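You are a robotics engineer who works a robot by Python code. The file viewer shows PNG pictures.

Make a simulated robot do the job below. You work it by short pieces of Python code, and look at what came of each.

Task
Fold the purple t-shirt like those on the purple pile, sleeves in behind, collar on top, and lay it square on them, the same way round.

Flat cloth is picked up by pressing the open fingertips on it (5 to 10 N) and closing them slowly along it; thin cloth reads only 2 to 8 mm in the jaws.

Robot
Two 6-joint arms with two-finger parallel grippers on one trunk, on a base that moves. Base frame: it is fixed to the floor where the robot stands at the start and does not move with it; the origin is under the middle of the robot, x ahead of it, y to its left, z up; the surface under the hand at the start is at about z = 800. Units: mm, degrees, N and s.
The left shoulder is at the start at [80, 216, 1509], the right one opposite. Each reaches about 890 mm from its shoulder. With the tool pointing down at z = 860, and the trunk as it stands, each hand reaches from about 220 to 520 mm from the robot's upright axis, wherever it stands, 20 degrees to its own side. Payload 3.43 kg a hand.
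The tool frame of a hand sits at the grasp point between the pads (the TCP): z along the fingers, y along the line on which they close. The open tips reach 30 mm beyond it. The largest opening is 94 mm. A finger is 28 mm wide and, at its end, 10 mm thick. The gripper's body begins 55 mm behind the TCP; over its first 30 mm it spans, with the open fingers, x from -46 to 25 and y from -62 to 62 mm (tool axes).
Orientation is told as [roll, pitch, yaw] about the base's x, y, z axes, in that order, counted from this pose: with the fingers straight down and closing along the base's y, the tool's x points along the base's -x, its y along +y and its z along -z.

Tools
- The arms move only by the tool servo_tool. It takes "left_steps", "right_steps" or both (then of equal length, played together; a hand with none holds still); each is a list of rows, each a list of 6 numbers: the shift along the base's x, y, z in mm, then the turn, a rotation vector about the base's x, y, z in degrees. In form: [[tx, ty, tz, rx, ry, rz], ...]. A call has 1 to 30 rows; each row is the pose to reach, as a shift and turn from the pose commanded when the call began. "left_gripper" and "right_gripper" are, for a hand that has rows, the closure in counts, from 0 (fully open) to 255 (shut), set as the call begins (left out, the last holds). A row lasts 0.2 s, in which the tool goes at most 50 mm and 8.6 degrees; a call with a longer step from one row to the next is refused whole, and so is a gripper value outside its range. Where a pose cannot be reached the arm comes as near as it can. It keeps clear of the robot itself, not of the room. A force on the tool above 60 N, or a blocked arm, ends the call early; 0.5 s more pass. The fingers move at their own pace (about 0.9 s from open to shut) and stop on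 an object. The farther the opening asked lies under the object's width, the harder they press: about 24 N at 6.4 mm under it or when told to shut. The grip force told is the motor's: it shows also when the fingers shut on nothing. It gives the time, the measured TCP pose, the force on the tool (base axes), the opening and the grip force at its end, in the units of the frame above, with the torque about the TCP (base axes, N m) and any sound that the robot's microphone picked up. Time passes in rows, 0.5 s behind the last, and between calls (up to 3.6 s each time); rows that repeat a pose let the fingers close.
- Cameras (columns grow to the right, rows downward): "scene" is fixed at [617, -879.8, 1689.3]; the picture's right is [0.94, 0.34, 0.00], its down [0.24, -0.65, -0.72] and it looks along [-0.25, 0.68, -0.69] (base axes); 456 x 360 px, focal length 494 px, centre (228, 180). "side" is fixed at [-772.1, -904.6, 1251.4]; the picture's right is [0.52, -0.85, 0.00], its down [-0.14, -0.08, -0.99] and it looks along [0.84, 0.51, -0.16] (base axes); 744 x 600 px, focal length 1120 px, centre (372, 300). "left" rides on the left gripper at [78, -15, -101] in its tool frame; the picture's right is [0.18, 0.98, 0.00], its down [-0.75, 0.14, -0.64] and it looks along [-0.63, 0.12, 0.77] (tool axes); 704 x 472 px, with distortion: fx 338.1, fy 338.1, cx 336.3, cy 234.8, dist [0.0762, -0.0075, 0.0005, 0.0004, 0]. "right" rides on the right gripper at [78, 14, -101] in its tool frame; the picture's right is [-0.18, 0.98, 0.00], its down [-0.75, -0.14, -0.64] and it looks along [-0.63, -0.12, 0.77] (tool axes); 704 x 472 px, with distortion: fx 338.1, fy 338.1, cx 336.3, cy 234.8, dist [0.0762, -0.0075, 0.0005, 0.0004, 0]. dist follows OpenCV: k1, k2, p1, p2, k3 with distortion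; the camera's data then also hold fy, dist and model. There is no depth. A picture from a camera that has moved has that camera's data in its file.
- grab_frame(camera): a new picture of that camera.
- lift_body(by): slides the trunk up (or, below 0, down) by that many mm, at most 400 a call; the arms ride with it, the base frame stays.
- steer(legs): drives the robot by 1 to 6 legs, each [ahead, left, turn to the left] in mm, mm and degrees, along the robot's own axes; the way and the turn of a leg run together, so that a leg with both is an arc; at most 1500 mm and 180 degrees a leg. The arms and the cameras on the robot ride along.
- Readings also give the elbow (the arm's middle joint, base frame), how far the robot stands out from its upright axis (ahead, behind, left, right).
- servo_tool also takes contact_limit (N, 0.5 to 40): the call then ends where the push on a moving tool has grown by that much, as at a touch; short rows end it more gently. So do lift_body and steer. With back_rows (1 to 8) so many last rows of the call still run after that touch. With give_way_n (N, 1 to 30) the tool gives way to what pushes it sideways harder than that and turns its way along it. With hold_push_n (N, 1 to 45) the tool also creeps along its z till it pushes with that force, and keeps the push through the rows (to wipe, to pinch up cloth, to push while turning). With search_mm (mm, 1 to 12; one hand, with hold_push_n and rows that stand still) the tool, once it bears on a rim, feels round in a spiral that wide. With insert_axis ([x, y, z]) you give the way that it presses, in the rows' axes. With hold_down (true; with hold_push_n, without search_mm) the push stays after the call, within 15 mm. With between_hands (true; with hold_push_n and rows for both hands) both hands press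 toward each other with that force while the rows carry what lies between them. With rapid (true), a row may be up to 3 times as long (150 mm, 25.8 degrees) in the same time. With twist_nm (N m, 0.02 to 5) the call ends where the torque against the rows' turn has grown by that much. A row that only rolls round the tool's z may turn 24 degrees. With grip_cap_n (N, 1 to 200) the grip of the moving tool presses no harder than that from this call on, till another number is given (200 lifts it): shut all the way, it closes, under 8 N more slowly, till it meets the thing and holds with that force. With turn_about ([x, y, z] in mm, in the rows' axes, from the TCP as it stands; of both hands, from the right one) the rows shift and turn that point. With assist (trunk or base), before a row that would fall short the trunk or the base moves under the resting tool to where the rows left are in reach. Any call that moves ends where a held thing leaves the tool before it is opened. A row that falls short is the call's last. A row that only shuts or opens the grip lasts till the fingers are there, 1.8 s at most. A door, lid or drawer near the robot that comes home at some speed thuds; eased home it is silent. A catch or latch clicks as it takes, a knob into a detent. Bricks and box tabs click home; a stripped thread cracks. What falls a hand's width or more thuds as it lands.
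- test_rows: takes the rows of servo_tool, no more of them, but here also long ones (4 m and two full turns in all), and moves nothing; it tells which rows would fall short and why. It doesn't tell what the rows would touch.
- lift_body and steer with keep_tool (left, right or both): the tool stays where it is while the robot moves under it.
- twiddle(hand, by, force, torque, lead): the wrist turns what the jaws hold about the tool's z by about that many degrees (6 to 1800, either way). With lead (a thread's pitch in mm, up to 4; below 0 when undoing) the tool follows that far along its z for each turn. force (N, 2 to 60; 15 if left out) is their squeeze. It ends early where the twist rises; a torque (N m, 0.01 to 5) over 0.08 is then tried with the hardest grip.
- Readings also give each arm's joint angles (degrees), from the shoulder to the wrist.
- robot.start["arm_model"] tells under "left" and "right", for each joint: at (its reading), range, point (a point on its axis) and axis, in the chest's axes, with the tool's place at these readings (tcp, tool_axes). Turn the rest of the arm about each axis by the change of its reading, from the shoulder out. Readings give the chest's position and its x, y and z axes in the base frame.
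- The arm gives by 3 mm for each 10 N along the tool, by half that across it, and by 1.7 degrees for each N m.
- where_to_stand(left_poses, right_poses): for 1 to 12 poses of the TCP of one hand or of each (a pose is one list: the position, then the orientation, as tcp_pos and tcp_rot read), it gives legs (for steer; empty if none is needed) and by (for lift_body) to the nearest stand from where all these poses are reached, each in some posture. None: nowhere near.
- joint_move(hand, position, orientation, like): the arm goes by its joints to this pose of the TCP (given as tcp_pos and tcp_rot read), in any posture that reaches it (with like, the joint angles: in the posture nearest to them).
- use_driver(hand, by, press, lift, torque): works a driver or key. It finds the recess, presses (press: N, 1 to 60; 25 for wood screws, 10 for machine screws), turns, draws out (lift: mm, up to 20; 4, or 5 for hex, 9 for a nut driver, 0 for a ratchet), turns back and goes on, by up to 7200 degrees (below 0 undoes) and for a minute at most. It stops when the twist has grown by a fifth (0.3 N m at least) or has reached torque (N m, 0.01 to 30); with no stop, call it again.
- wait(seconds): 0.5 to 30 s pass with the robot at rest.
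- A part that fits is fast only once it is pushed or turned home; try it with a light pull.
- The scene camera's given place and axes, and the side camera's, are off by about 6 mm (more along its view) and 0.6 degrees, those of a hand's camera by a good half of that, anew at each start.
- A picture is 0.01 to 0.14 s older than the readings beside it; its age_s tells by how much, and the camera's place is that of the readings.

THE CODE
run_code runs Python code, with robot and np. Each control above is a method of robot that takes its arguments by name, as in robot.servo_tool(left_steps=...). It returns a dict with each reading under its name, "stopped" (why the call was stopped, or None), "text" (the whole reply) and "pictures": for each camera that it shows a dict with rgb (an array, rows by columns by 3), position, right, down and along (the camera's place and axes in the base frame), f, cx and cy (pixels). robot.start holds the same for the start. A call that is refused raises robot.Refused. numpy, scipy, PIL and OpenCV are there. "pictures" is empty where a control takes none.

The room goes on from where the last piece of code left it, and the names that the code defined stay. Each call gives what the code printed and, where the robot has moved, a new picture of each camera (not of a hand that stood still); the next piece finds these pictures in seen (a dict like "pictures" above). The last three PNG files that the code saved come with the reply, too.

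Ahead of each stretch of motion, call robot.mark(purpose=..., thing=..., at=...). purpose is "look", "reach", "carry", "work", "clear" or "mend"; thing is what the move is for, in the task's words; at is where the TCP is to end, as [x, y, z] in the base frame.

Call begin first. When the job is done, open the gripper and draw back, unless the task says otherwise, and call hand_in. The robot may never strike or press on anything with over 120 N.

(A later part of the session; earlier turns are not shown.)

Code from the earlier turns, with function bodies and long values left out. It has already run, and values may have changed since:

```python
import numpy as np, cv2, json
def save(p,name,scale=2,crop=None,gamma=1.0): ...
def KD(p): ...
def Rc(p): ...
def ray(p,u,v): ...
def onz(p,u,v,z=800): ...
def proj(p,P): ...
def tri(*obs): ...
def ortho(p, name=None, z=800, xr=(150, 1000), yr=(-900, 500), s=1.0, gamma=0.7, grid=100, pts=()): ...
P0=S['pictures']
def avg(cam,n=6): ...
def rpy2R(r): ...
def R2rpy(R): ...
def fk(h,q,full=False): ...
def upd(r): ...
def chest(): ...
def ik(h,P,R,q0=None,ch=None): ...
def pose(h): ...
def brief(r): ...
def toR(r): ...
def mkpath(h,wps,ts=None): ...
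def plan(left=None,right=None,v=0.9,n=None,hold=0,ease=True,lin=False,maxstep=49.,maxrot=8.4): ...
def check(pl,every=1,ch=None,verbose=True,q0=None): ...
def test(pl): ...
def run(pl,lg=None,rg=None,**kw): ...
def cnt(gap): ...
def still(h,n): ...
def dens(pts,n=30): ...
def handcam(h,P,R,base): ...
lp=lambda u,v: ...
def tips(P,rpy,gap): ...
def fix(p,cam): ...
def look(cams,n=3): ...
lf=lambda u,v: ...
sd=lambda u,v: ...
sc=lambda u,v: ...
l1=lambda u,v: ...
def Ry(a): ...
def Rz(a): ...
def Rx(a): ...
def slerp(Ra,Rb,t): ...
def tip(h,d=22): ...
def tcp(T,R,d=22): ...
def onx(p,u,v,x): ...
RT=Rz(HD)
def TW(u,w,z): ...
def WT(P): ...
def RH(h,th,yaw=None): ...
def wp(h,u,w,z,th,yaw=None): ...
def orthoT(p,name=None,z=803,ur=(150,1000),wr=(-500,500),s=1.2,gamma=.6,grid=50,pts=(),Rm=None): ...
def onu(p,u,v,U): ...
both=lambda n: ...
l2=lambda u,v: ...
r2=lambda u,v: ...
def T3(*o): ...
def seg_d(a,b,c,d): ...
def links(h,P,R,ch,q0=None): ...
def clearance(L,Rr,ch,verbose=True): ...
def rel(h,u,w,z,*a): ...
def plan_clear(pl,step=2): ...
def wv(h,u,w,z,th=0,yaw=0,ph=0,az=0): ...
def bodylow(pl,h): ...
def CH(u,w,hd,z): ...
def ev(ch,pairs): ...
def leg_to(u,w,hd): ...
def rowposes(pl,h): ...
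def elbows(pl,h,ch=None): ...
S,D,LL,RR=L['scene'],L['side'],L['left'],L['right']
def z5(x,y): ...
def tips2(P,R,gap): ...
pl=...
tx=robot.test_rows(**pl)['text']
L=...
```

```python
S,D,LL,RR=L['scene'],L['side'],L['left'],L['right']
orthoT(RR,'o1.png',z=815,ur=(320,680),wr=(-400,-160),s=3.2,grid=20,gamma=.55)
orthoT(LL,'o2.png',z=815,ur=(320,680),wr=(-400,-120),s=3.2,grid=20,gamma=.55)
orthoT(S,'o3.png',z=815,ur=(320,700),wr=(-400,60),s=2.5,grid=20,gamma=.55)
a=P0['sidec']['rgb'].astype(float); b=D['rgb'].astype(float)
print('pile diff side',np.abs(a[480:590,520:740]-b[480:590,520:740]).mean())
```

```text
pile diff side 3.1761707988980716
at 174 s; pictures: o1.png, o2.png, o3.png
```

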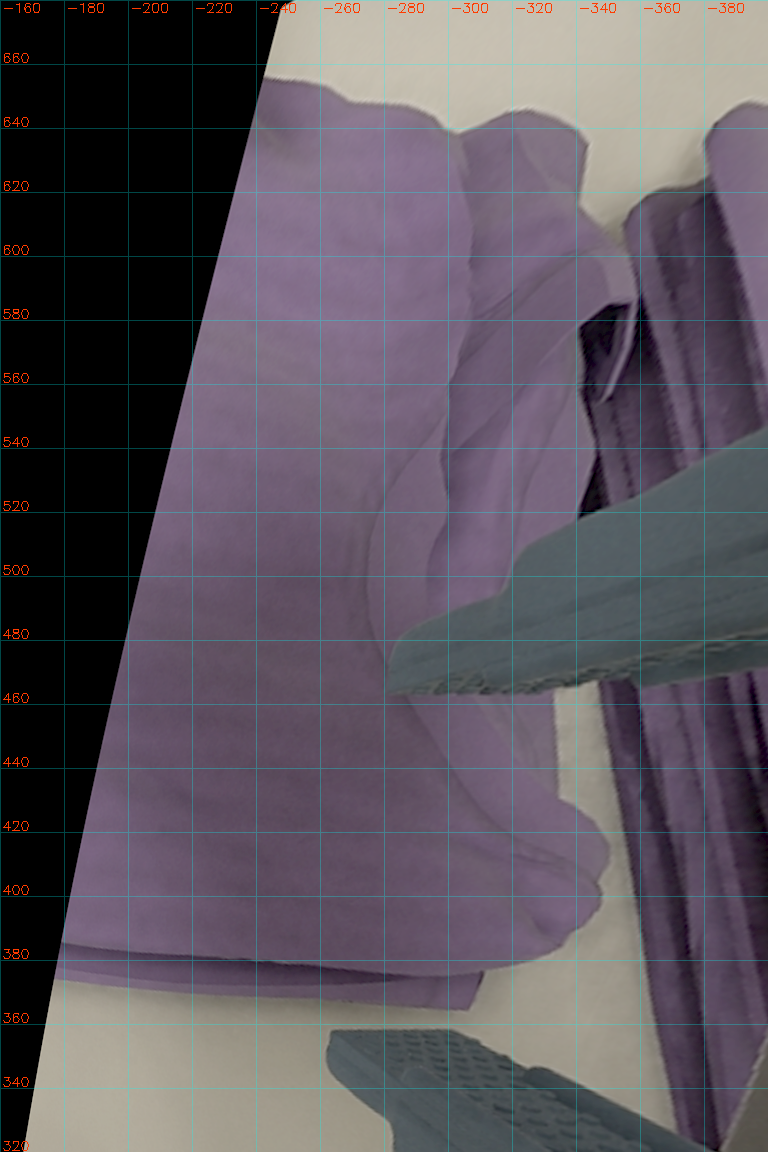

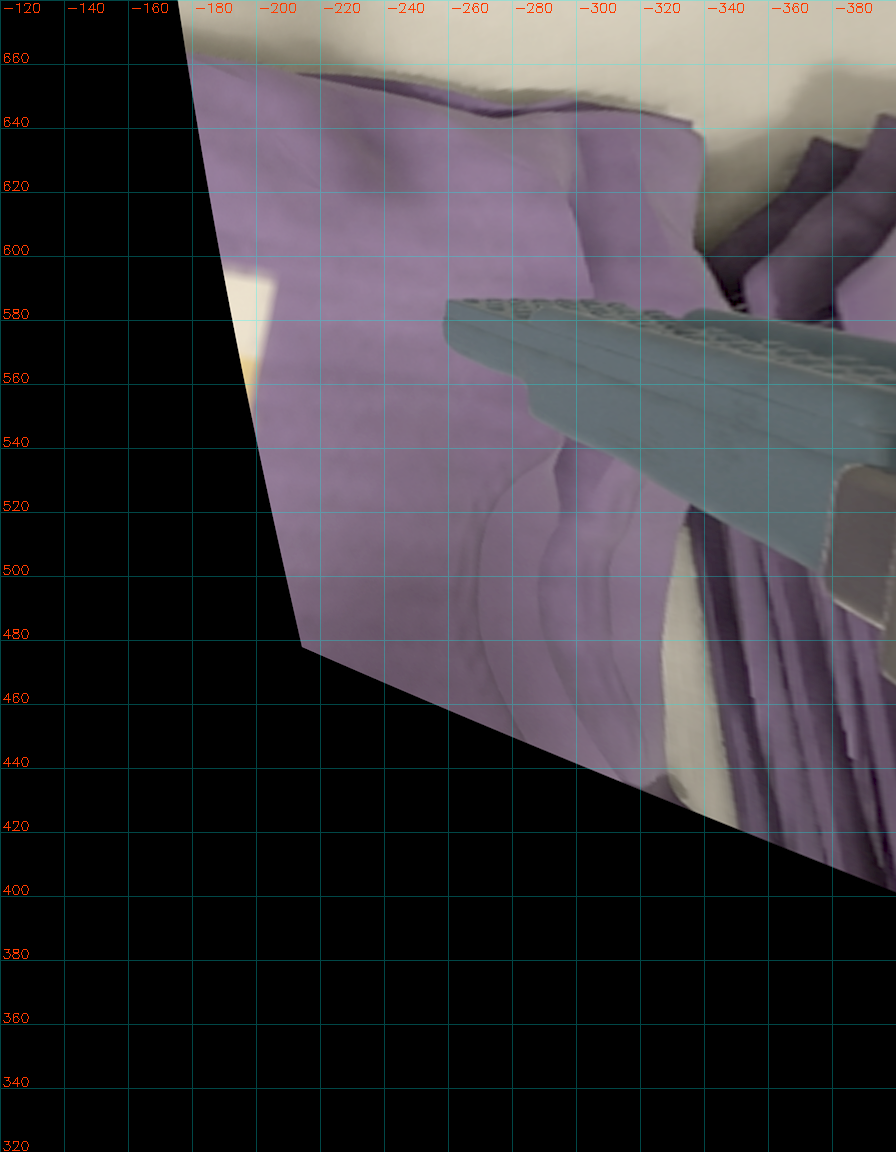

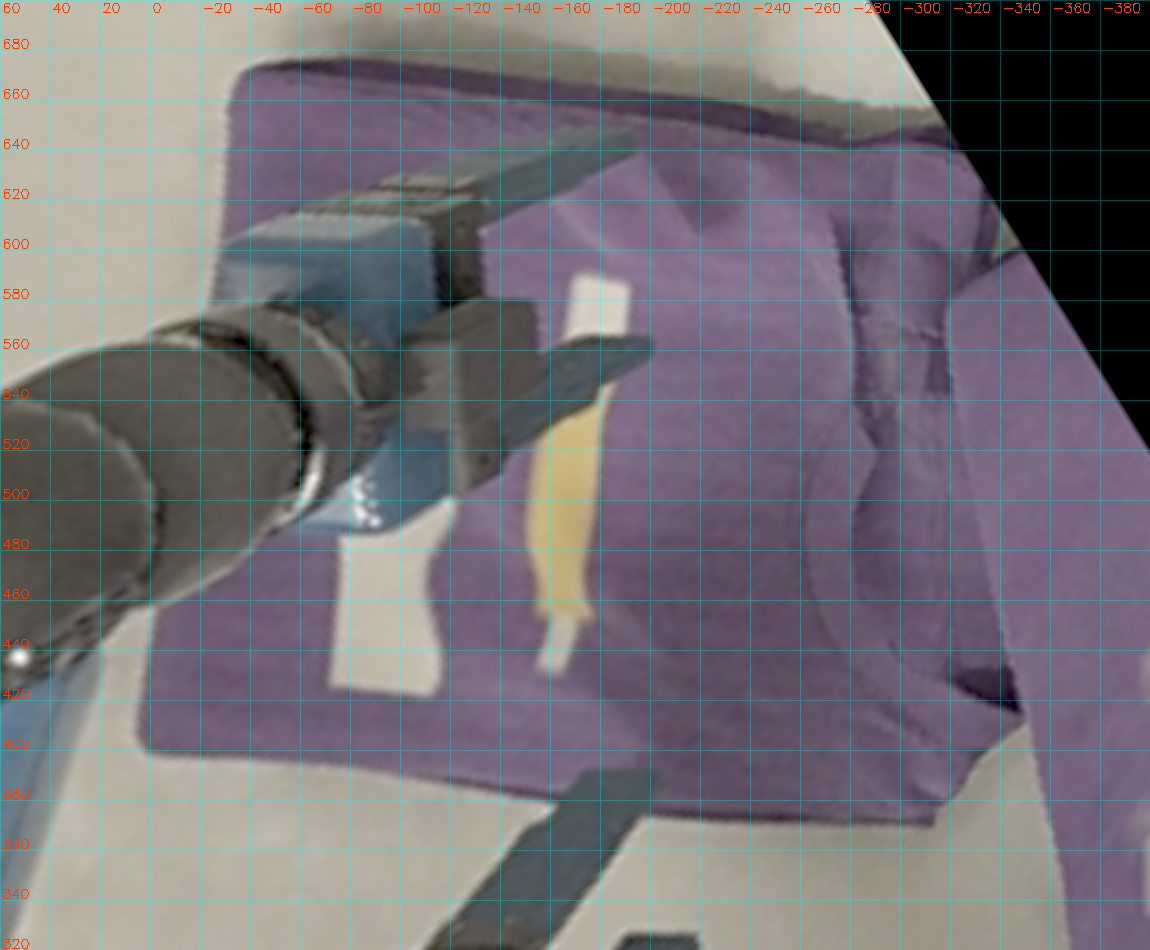

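```python
def prs(thl,phl,wl=-296,ul=637):
    return [(wv('left',ul,wl,803,thl,-90,phl,-6),wv('right',383,-270,803,7,-90,0,-6)),
            (wv('left',ul,wl,850,0,-90,phl,-6),wv('right',383,-270,850,14,-90,0,-6))]
print(WT(chest()[0]))
for thl,phl in [(-7,0),(-5,0),(-5,-8),(-7,-10),(-3,-6)]:
    print(thl,phl,ev(chest(),prs(thl,phl)))
for st in [(-17,-140,-25,1281),(-17,-160,-25,1281),(-17,-180,-25,1281),(-17,-140,-30,1281),(-17,-160,-30,1281),(-17,-80,-38,1281),(-17,-120,-35,1281),(-17,-200,-25,1281),(-17,-220,-22,1281),(-17,-250,-18,1281)]:
    print(st,ev(CH(*st),prs(-7,0)))
```

```text
[ -16.9  -78.2 1281.4]
-7 0 ([83, 86], 36.5, 113, 12)
-5 0 ([79, 86], 31.7, 113, 12)
-5 -8 ([95, 92], 21.6, 113, 12)
-7 -10 ([101, 92], 24.4, 113, 12)
-3 -6 ([88, 98], 19.0, 113, 12)
(-17, -140, -25, 1281) ([71, 40], 14.0, 113, 12)
(-17, -160, -25, 1281) ([65, 27], 7.1, 113, 12)
(-17, -180, -25, 1281) ([57, 10], 0.4, 113, 12)
(-17, -140, -30, 1281) ([69, 20], 0.7, 113, 12)
(-17, -160, -30, 1281) ([37, 4], 0, 113, 31)
(-17, -80, -38, 1281) ([86, 37], 2.0, 111, 12)
(-17, -120, -35, 1281) ([52, 15], 0, 112, 30)
(-17, -200, -25, 1281) ([23, -4], 0, 114, 30)
(-17, -220, -22, 1281) ([21, -4], 0, 114, 27)
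(-17, -250, -18, 1281) ([18, -9], 0, 115, 22)
at 174 s; pictures: none, as the robot has not moved
```

```python
def prs2(phl,phr):
    return [(wv('left',637,-296,803,-7,-90,phl,-6),wv('right',383,-270,803,7,-90,phr,-6)),
            (wv('left',637,-296,845,-3,-90,phl-3,-6),wv('right',383,-270,845,13,-90,phr+4,-6)),
            (wv('left',618,-296,803,-7,-90,phl,-6),wv('right',402,-270,803,7,-90,phr,-6))]
for st in [(-10,-100,-34,1281),(-10,-110,-34,1281),(-5,-100,-33,1281),(0,-100,-31,1281),(10,-100,-28,1281),(20,-90,-27,1281),(30,-80,-25,1281),(40,-80,-25,1281)]:
    print(st,ev(CH(*st),prs2(0,0)),ev(CH(*st),prs2(-4,4)))
o=ortho(P0['sidec'],None) if False else None
save(P0['sidec'],'sd0.png',1.5,gamma=.6)
save(L['scene'],'s0.png',2.5,gamma=.5)
```

```text
(-10, -100, -34, 1281) ([82, 46, 44], 1.0, 111, 12) ([86, 50, 64], 0, 110, 27)
(-10, -110, -34, 1281) ([62, 37, 39], 0, 111, 25) ([78, 43, 59], 0, 110, 33)
(-5, -100, -33, 1281) ([83, 46, 45], 0.9, 112, 12) ([87, 51, 64], 0, 110, 28)
(0, -100, -31, 1281) ([85, 52, 48], 3.6, 112, 12) ([94, 56, 66], 0, 111, 22)
(10, -100, -28, 1281) ([87, 58, 54], 6.2, 112, 12) ([106, 61, 70], 1.0, 111, 12)
(20, -90, -27, 1281) ([92, 66, 60], 7.6, 112, 12) ([109, 68, 75], 2.1, 111, 12)
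(30, -80, -25, 1281) ([95, 78, 74], 11.8, 112, 12) ([113, 79, 83], 6.2, 111, 12)
(40, -80, -25, 1281) ([97, 71, 66], 6.7, 112, 12) ([116, 74, 81], 0.9, 111, 12)
at 174 s; pictures: sd0.png, s0.png
```

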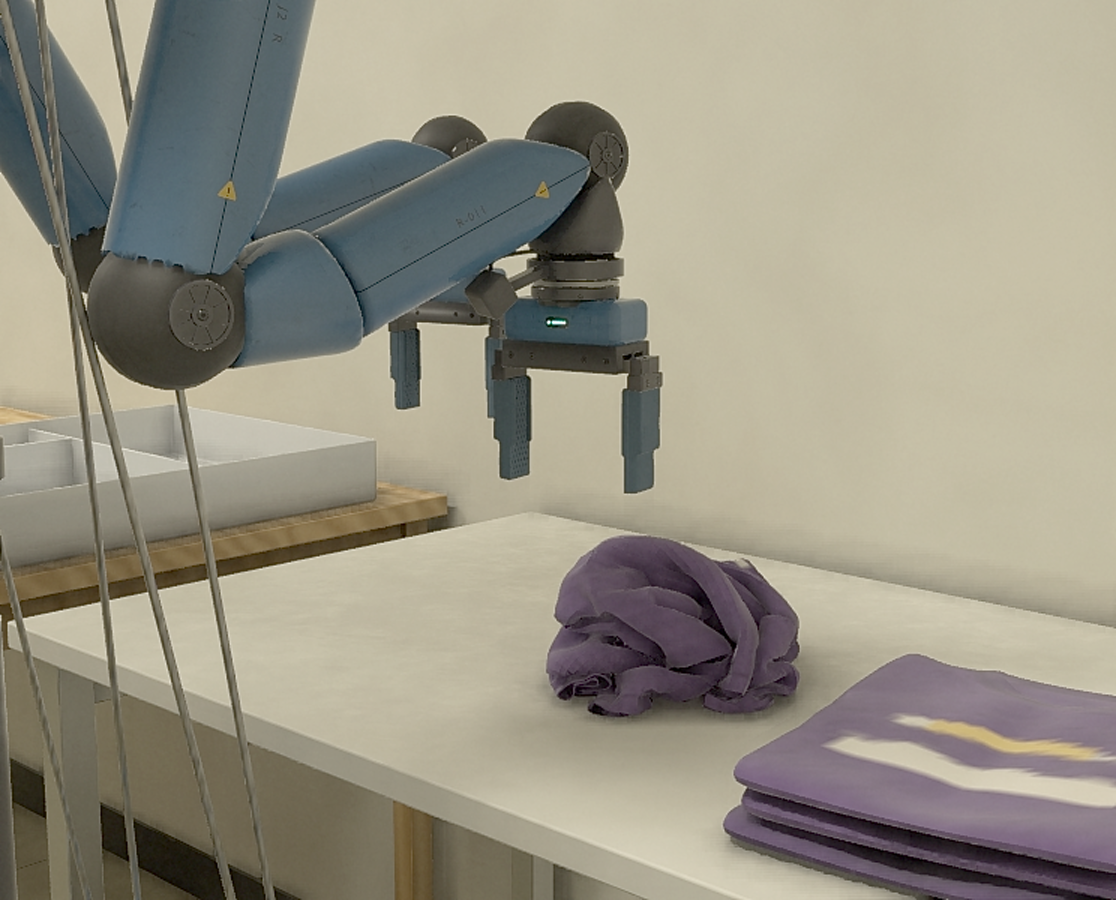

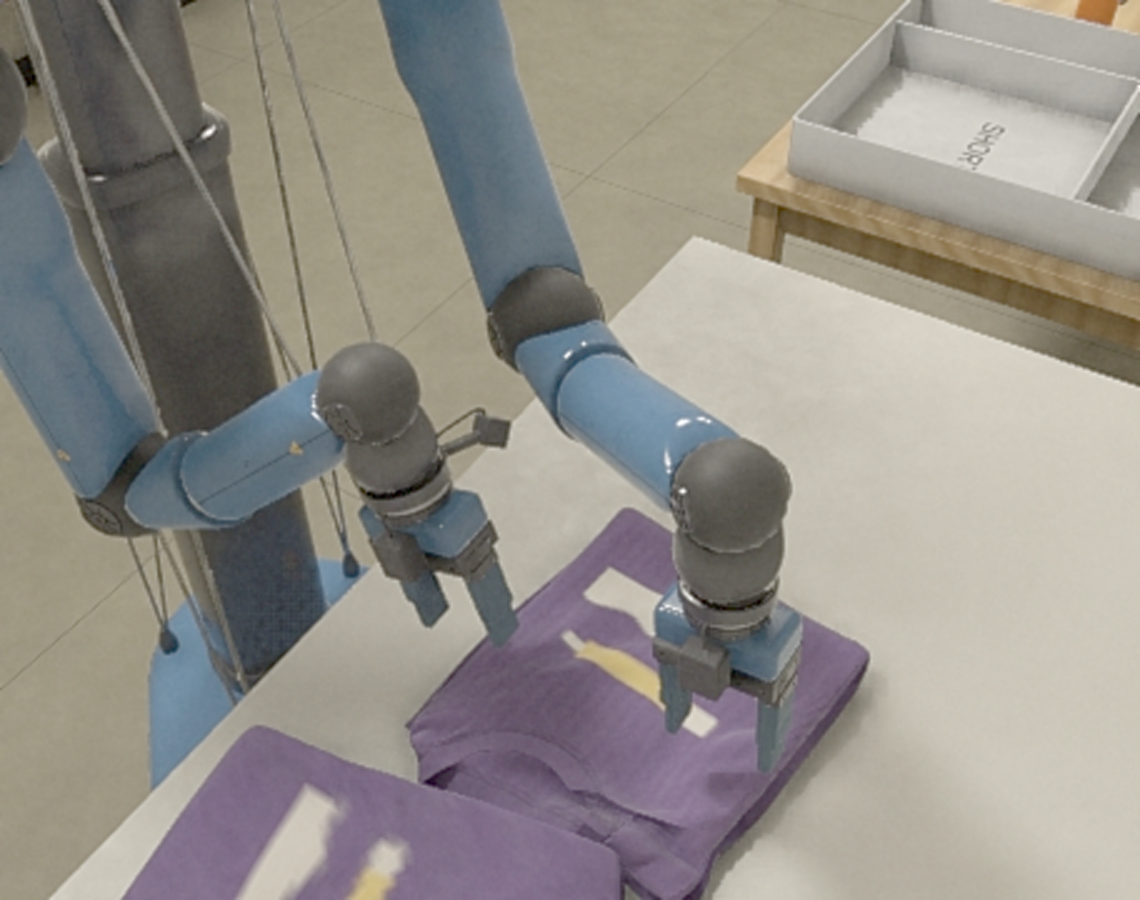

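```python
lg_=leg_to(-10,-114,-34); print(lg_)
robot.mark(purpose="reach",thing="purple t-shirt side edges at the collar end",at=[float(x) for x in TW(510,-283,870)])
r=upd(robot.steer(legs=[lg_])); brief(r)
print(WT(chest()[0]),WT(tip('left',30)),WT(tip('right',30)))
pl=plan(left=[wv('left',630,-300,880,0,-90,-6,-6),wv('left',637,-294,845,-4,-90,-4,-6)],
        right=[wv('right',382,-278,876,17,-90,5,-6),wv('right',383,-270,842,12,-90,5,-6)],v=.7)
check(pl); plan_clear(pl,1)
for h in('left','right'):
    for P,R in rowposes(pl,h): print(h,tips2(P,R,66))
tx=robot.test_rows(**pl)['text'];print(tx[:300])
```

```text
[17.0, -32.2, -8.6]
t 175.4 stopped: None
  left [503.0, -481.3, 919.7] [7.0, -5.9, -111.0] F [-0.2, 0.4, -0.2] gap 66.5 gf 0.0 q [-21.0, 42.9, 0.0, 68.4, 1.0, -102.2, -55.5]
  right [279.9, -409.8, 913.4] [18.7, 0.1, -110.9] F [-2.8, 0.3, -0.9] gap 66.0 gf 0.1 q [-24.1, 2.4, 0.0, 130.0, -3.8, -114.0, 99.1]
  chest [-35.3, -110.4, 1281.4] [-38.8, -112.1, -33.8]
[ -10.6 -115.4 1281.4] [ 598.4 -364.6  890.1] [ 371.5 -340.9  885. ]
left rows 5 max err 0.0 at 0 qend [ -11.9   47.8    0.    51.2    5.5 -100.7  -62. ] max dq 8.0
right rows 5 max err 0.0 at 0 qend [ -31.2    5.     0.   119.1    1.5 -111.2  107.1] max dq 4.0
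clearances [31, 25, 22, 28, 39]
left [[566, -357, 887], [570, -329, 884], [641, -367, 895], [645, -339, 892]]
left [[579, -327, 886], [583, -300, 883], [655, -336, 890], [658, -309, 887]]
left [[589, -311, 882], [592, -283, 879], [665, -319, 883], [668, -291, 880]]
left [[596, -305, 864], [599, -277, 861], [672, -313, 860], [675, -286, 858]]
left [[598, -304, 849], [601, -276, 847], [673, -312, 843], [676, -284, 841]]
right [[336, -334, 872], [340, -307, 873], [407, -345, 896], [411, -317, 897]]
right [[340, -306, 870], [344, -279, 871], [412, -317, 893], [415, -289, 894]]
right [[344, -289, 865], [347, -261, 867], [416, -298, 887], [419, -271, 889]]
right [[345, -281, 847], [348, -253, 849], [418, -290, 865], [421, -262, 867]]
right [[345, -279, 833], [348, -252, 835], [418, -288, 849], [421, -261, 851]]
every row is in reach
at 175 s; pictures: scene, right, left, side
```

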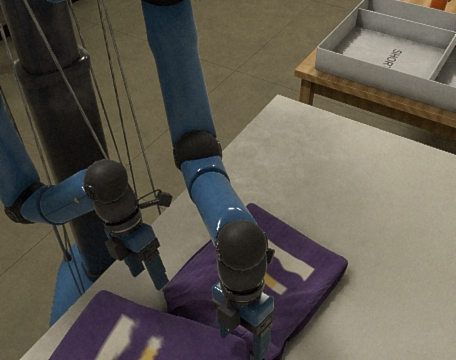

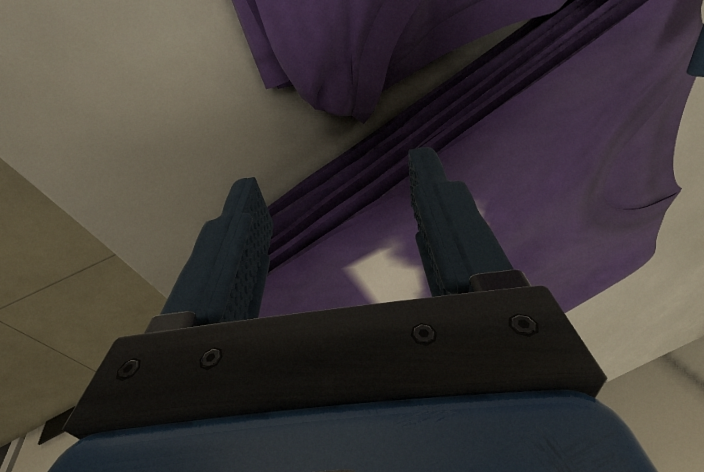

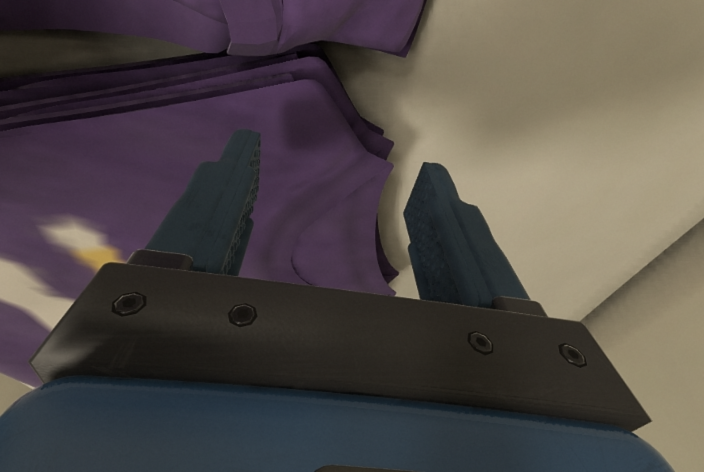

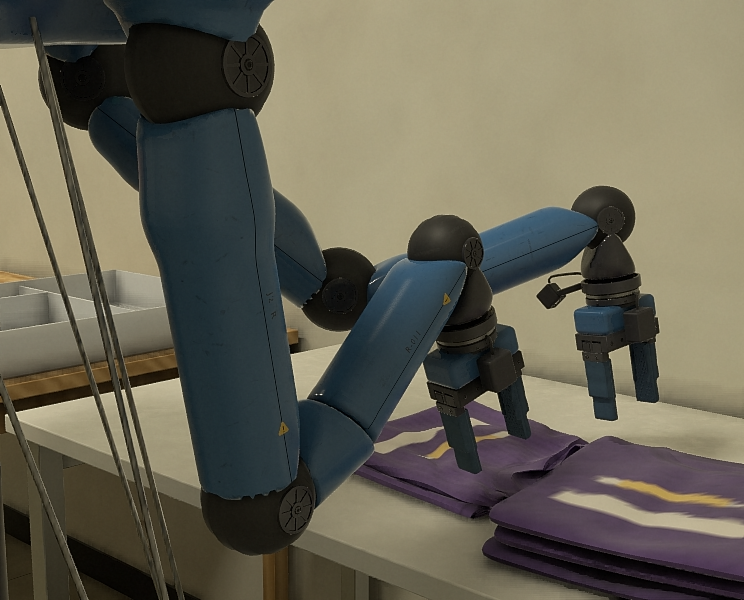

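```python
PILE1=look(['left','right'],4)
r=run(pl,lg=cnt(48),rg=cnt(50))
L=look(['scene','side','left','right'],3)
S,D,LL,RR=L['scene'],L['side'],L['left'],L['right']
save(LL,'l1.png',2,gamma=0.55)
save(RR,'r1.png',2,gamma=0.55)
```

```text
t 177.5 stopped: None
  left [561.4, -422.4, 874.5] [-4.0, -4.1, -108.6] F [-0.1, 0.1, 1.8] gap 48.5 gf 0.1 q [-11.8, 47.7, 0.0, 51.4, 5.5, -100.8, -62.1]
  right [308.6, -346.6, 870.8] [11.9, 5.0, -108.5] F [-2.1, 1.5, -0.4] gap 50.0 gf 0.0 q [-31.2, 4.9, 0.0, 119.1, 1.6, -111.2, 107.1]
  chest [-34.8, -109.6, 1281.4] [-38.7, -111.8, -33.7]
  wall 1.5
at 178 s; pictures: scene, right, left, side, l1.png, r1.png
```

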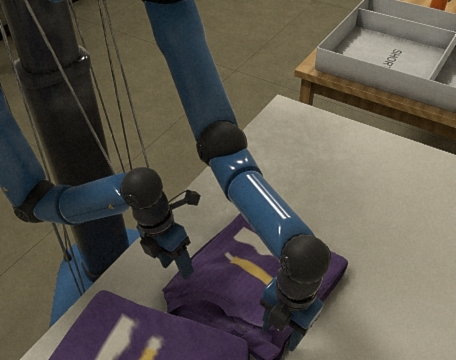

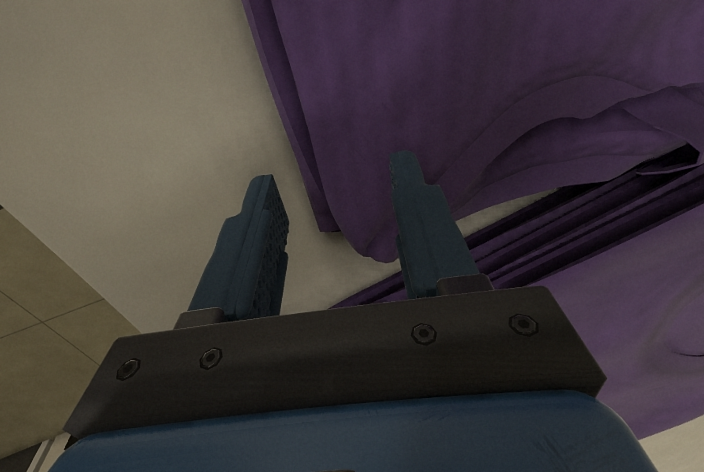

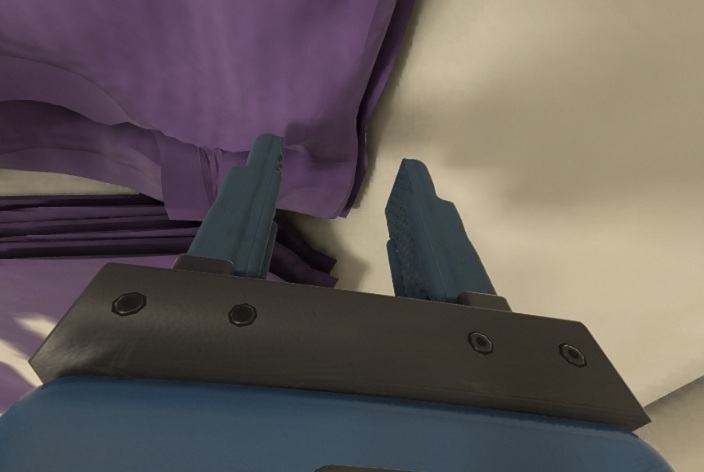

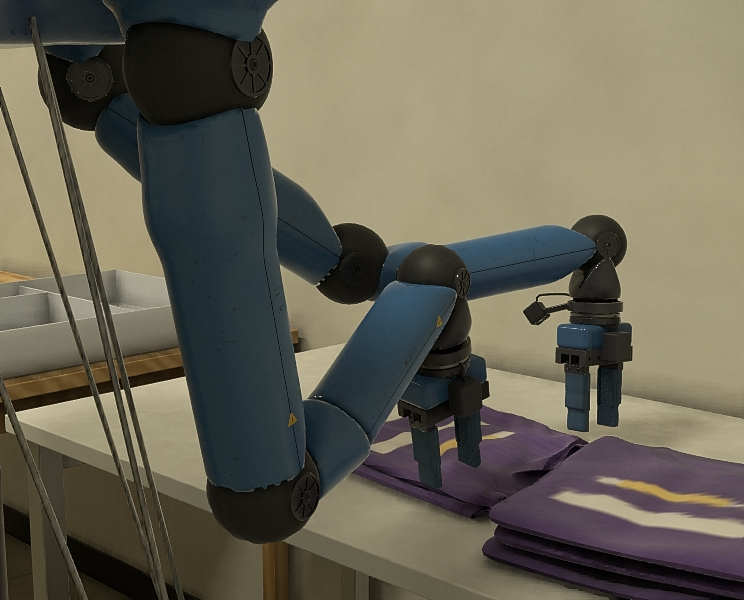

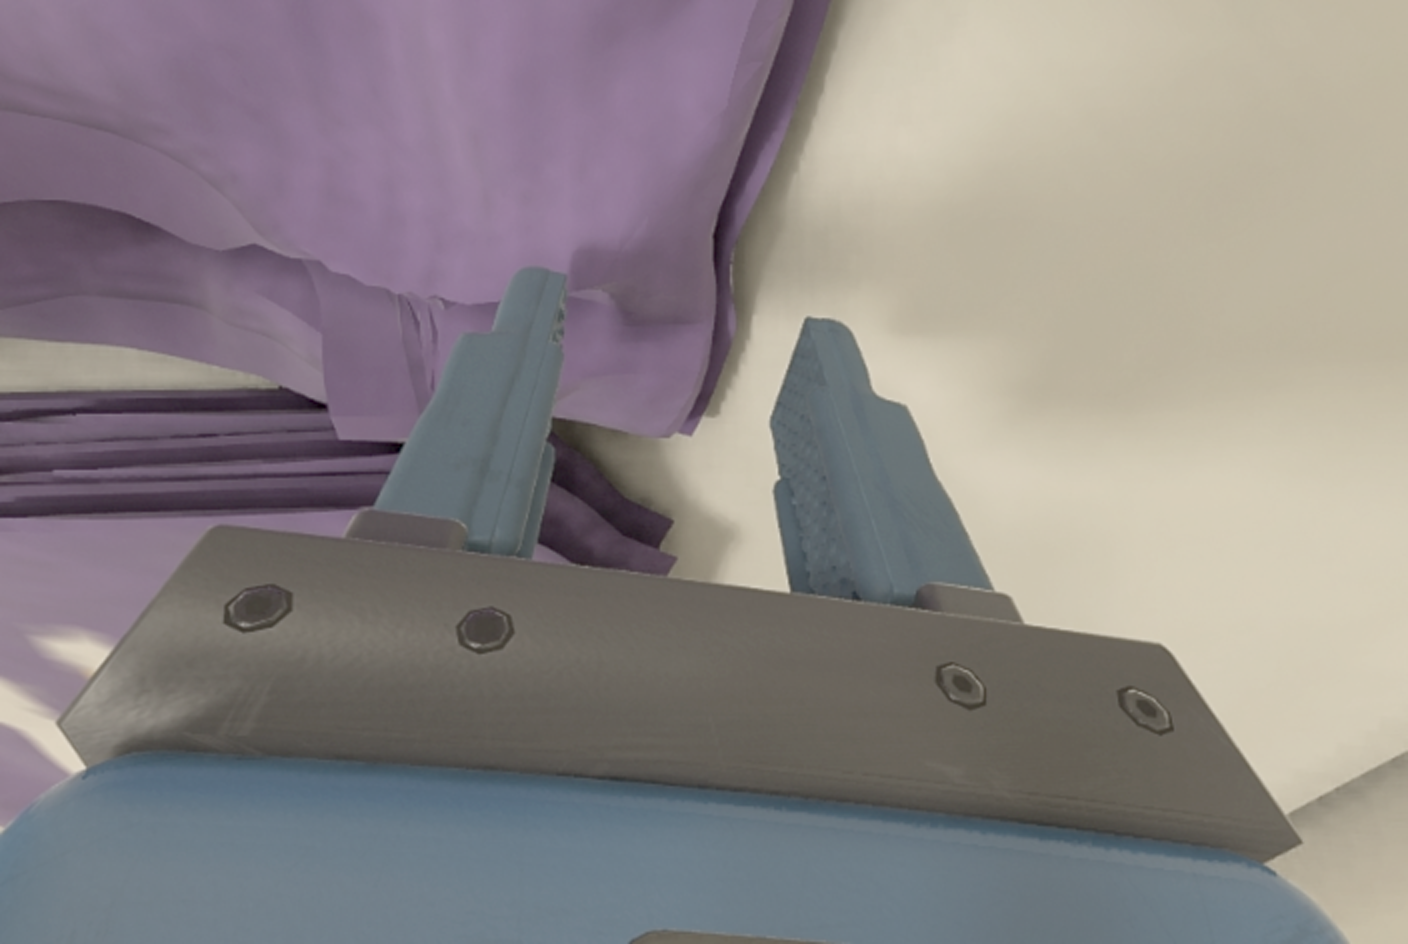

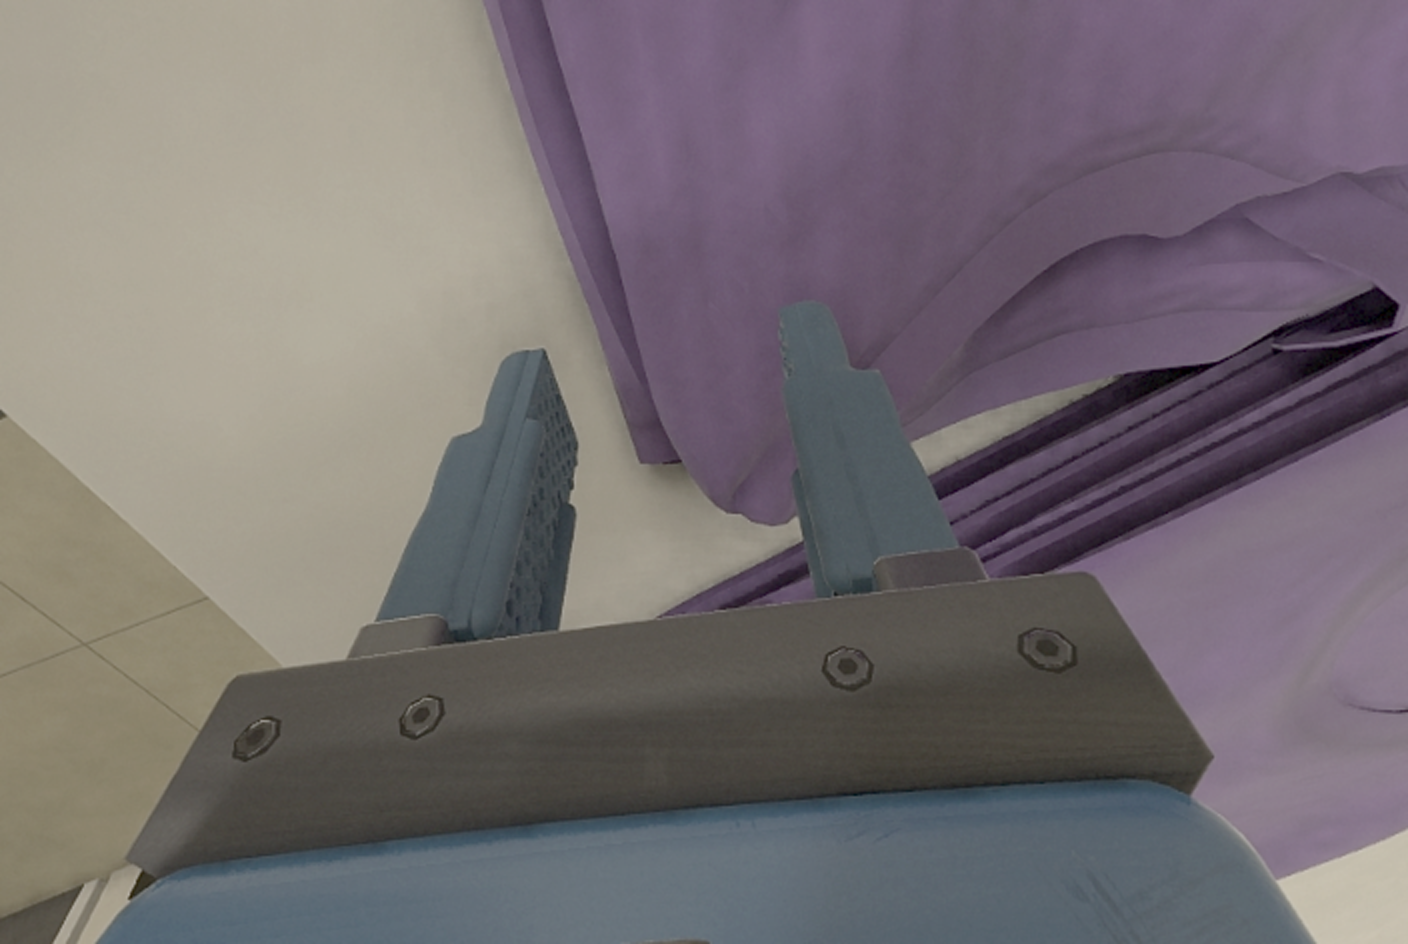

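```python
for nm,p,x,y,z in [('far bot',LL,735,330,810),('far bot',LL,745,230,810),('far top',LL,712,330,820),('far top',LL,715,235,822),('far corner',LL,692,433,812),
                   ('near bot',RR,610,370,808),('near bot',RR,575,260,808),('near top',RR,645,370,822),('near top',RR,615,240,822),('near hem',RR,638,462,808)]:
    print(nm,np.round(WT(onz(p,x/2,y/2,z))))
pl=plan(left=[wv('left',638,-295,810,-7,-90,-3,-6)],right=[wv('right',386,-270,810,7,-90,3,-6)],v=.35)
check(pl); plan_clear(pl,1)
for h,g in(('left',48),('right',50)):
    P,R=rowposes(pl,h)[-1]; print(h,[np.round(WT(P+R@np.array([x,s*g/2,30]))).astype(int).tolist() for s in(-1,1) for x in(-14,14)])
print(robot.test_rows(**pl)['text'][:300])
```

```text
far bot [ 653. -303.  810.]
far bot [ 651. -276.  810.]
far top [ 646. -298.  820.]
far top [ 644. -272.  822.]
far corner [ 645. -339.  812.]
near bot [ 367. -280.  808.]
near bot [ 369. -249.  808.]
near top [ 376. -277.  822.]
near top [ 380. -244.  822.]
near hem [ 364. -311.  808.]
left rows 3 max err 0.0 at 0 qend [-11.8  52.9   0.   34.8   5.8 -92.6 -63. ] max dq 7.0
right rows 3 max err 0.0 at 0 qend [ -31.3    6.7    0.   111.5    1.  -110.6  106.6] max dq 3.0
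clearances [49, 62, 68]
left [[613, -306, 814], [616, -278, 812], [660, -312, 808], [663, -284, 806]]
right [[360, -281, 806], [363, -253, 808], [409, -287, 812], [412, -259, 814]]
every row is in reach
at 178 s; pictures: scene, side
```

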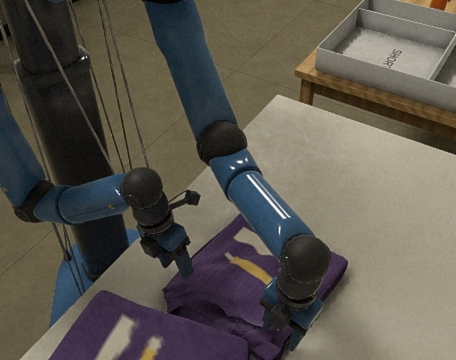

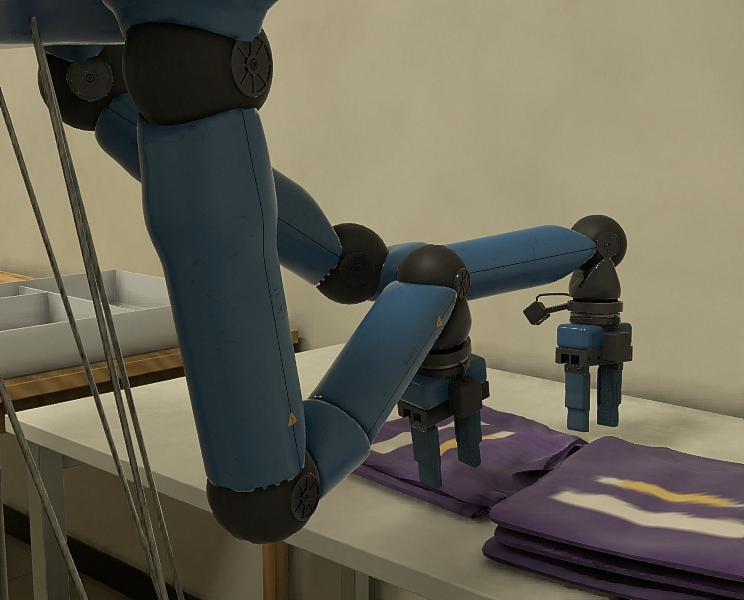

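```python
pl=plan(left=[wv('left',638,-296,809,-7,-90,-2,-6)],right=[wv('right',384,-270,809,7,-90,2,-6)],v=.35)
check(pl)
robot.mark(purpose="reach",thing="purple t-shirt side edges at the collar end",at=[float(x) for x in TW(511,-283,835)])
r=run(pl)
r=run(both(5),hold_push_n=6)
print(r['text'][:900])
for h,g in(('left',48),('right',50)):
    P,R=pose(h); print(h,[np.round(WT(P+R@np.array([x,s*g/2,30])),1).tolist() for s in(-1,1) for x in(-14,14)])
L=look(['left','right'],2)
save(L['left'],'l1.png',2,gamma=0.55)
save(L['right'],'r1.png',2,gamma=0.55)
```

```text
left rows 4 max err 0.0 at 0 qend [-12.2  54.    0.   32.5   5.  -91.8 -62.6] max dq 7.0
right rows 4 max err 0.0 at 0 qend [ -32.     6.5    0.   111.5   -0.1 -110.7  106.7] max dq 3.0
t 179.0 stopped: None
  left [562.4, -427.5, 839.4] [-6.8, -2.0, -108.4] F [-0.6, 0.7, 1.5] gap 48.5 gf 0.0 q [-12.3, 53.6, 0.0, 33.4, 4.9, -92.2, -62.4]
  right [312.8, -346.3, 839.1] [7.5, 2.0, -108.5] F [-3.1, 0.0, 0.0] gap 50.0 gf 0.1 q [-32.1, 6.3, 0.0, 111.8, -0.3, -110.4, 106.8]
  chest [-34.8, -109.7, 1281.4] [-38.7, -111.8, -33.7]
  wall 32.3
t 180.4 stopped: None
  left [561.5, -427.6, 835.7] [-6.8, -2.0, -108.4] F [0.2, 0.6, 3.8] gap 48.2 gf 0.0 q [-12.3, 54.1, 0.0, 31.7, 4.9, -90.9, -62.5]
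  right [313.2, -346.5, 835.8] [7.3, 2.1, -108.6] F [-2.3, 0.8, 4.4] gap 50.0 gf 0.1 q [-32.0, 6.3, 0.0, 111.1, -0.1, -109.9, 106.8]
  chest [-35.7, -109.1, 1281.5] [-38.7, -111.8, -33.7]
  wall 49.1
clock: 180.4
left_tcp_pos: [561.5, -427.6, 835.7]
left_tcp_rot: [-6.8, -2.0, -108.4]
left_force: [0.2, 0.6, 3.8]
left_mean force: [0.24, 0.4, 2.62]
left_torque: [-0.05, 0.05, -0.07]
left_finger_gap: 48.2
left_grip_force: 0.0
left_joint angles: [-12.3, 54.1, 0.0, 31.7, 4.9, -90.9, -62.5]
left_elbow: [370.0, -202.0, 1099.0]
right_tcp_pos: [313.2, -346.5, 835.8]
right_tcp_rot: [7.3, 2.1, -108.6]
right_force: [-2.3, 0.8, 4.4]
right_mean force: [-1.9, 0.36, 2.95]
right_torque: [-0.13, -0.29, 0.01]
right_finger_gap: 50.0
right_grip_force: 0.1
right_joint angles: [-32.0, 6.3, 0.0, 111.1, -0.1, -109.9, 106.8]
right_elbow: [-12.0, -336.0, 926.0]
left joints allow a turn about the tool's z of: [110.0, -230.0]
right joints allow a turn about the tool's z of: [60.0, -270.0]
trunk travel left (down, up): [-613.0, 227.0]
robot x, y, heading: [-38.7, -111.8, -33.7]
stands out: [740.0, 380.0, 360.0, 360
left [[612.0, -308.0, 809.3], [614.8, -280.1, 808.3], [659.4, -313.1, 803.6], [662.2, -285.2, 802.6]]
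right [[358.5, -281.0, 802.4], [361.5, -253.2, 803.4], [407.8, -286.5, 808.7], [410.8, -258.7, 809.8]]
at 180 s; pictures: scene, right, left, side, l1.png, r1.png
```

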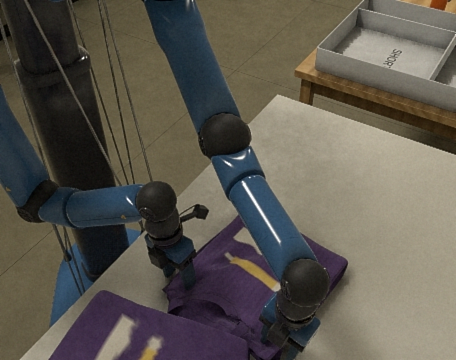

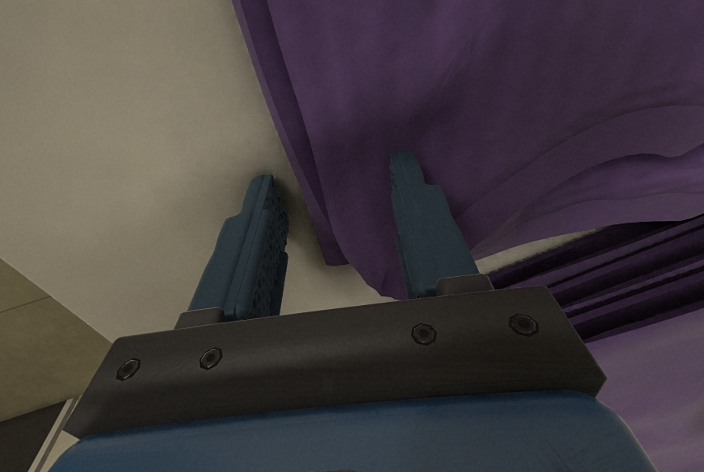

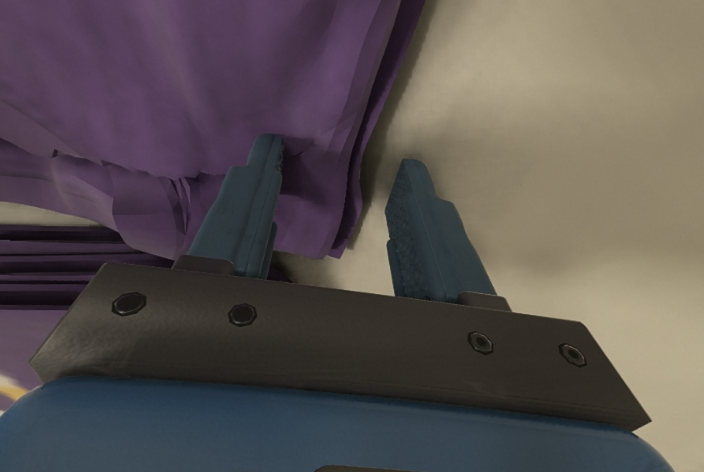

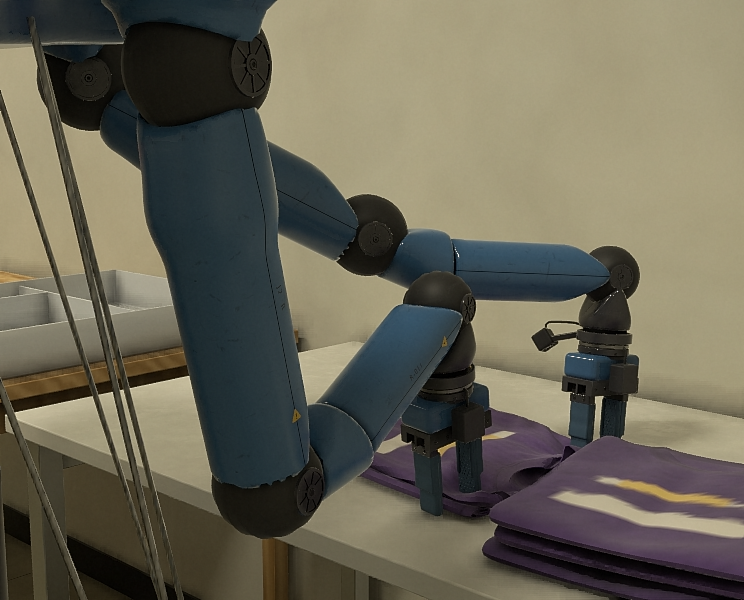

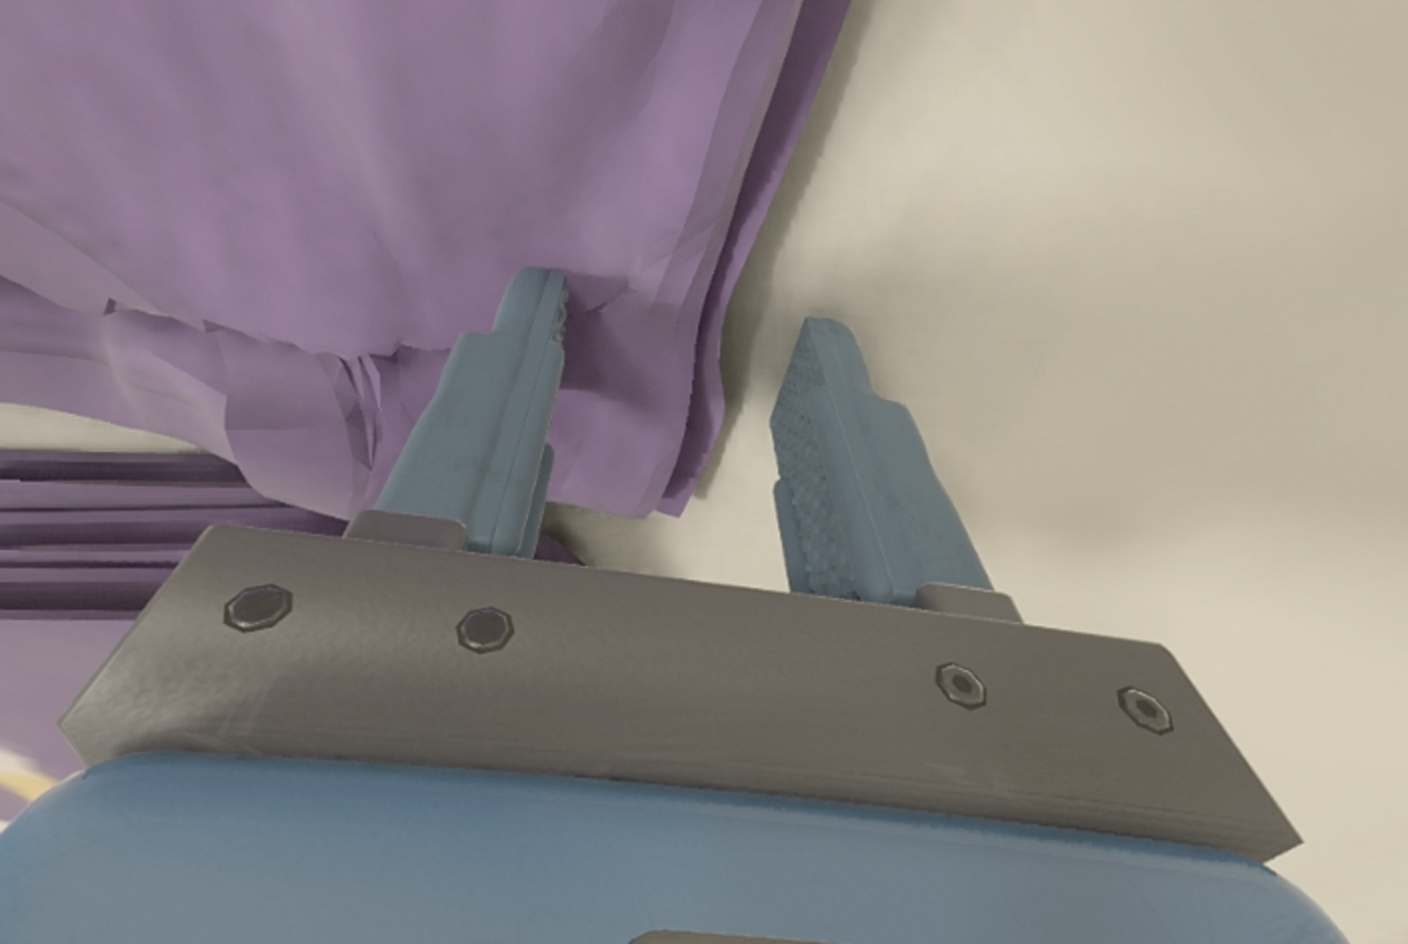

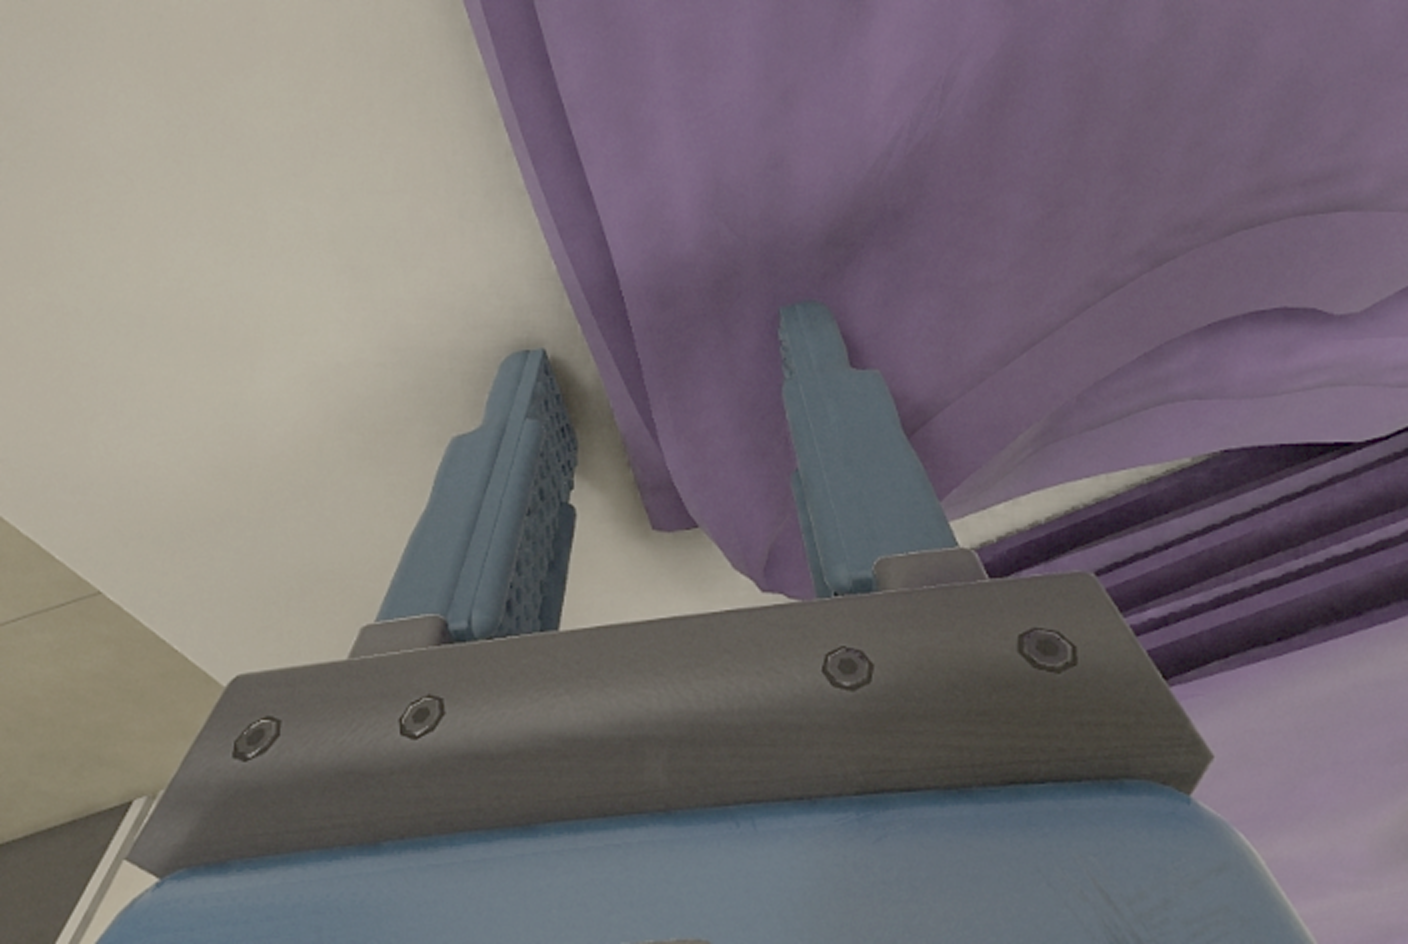

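```python
e=RT@Rz(-6)@np.array([1.,0,0])
prof=[9,17,19,19,19,19]; dz=[-.6,-1.2,-1.4,-1.4,-1.4,-1.4]
pl={'left_steps':[[float(-e[0]*s),float(-e[1]*s),d,0,0,0] for s,d in zip(prof,dz)],
    'right_steps':[[float(e[0]*s),float(e[1]*s),d,0,0,0] for s,d in zip(prof,dz)]}
r=run(pl,lg=255,rg=255,hold_push_n=8)
for h in('left','right'): print(h,WT(tip(h,30)))
L=look(['left','right','side'],2)
save(L['left'],'l1.png',2,gamma=0.55)
save(L['right'],'r1.png',2,gamma=0.55)
save(L['side'],'sd.png',4,crop=(340,380,660,560),gamma=0.55)
```

```text
t 181.8 stopped: None
  left [543.5, -421.7, 836.4] [-6.7, -2.0, -108.6] F [2.2, 0.3, 8.1] gap 5.8 gf 24.6 q [-13.2, 48.1, 0.0, 43.5, 5.0, -96.6, -61.4]
  right [331.8, -351.3, 837.5] [7.4, 2.0, -108.6] F [-1.7, 0.5, 9.8] gap 6.8 gf 24.2 q [-31.3, 9.2, 0.0, 107.7, -0.1, -109.2, 106.2]
  chest [-36.3, -108.5, 1281.4] [-38.7, -111.8, -33.7]
  wall 55.8
left [ 618.3 -294.7  806.6]
right [ 403.9 -270.5  807.8]
at 182 s; pictures: scene, right, left, side, l1.png, r1.png, sd.png
```

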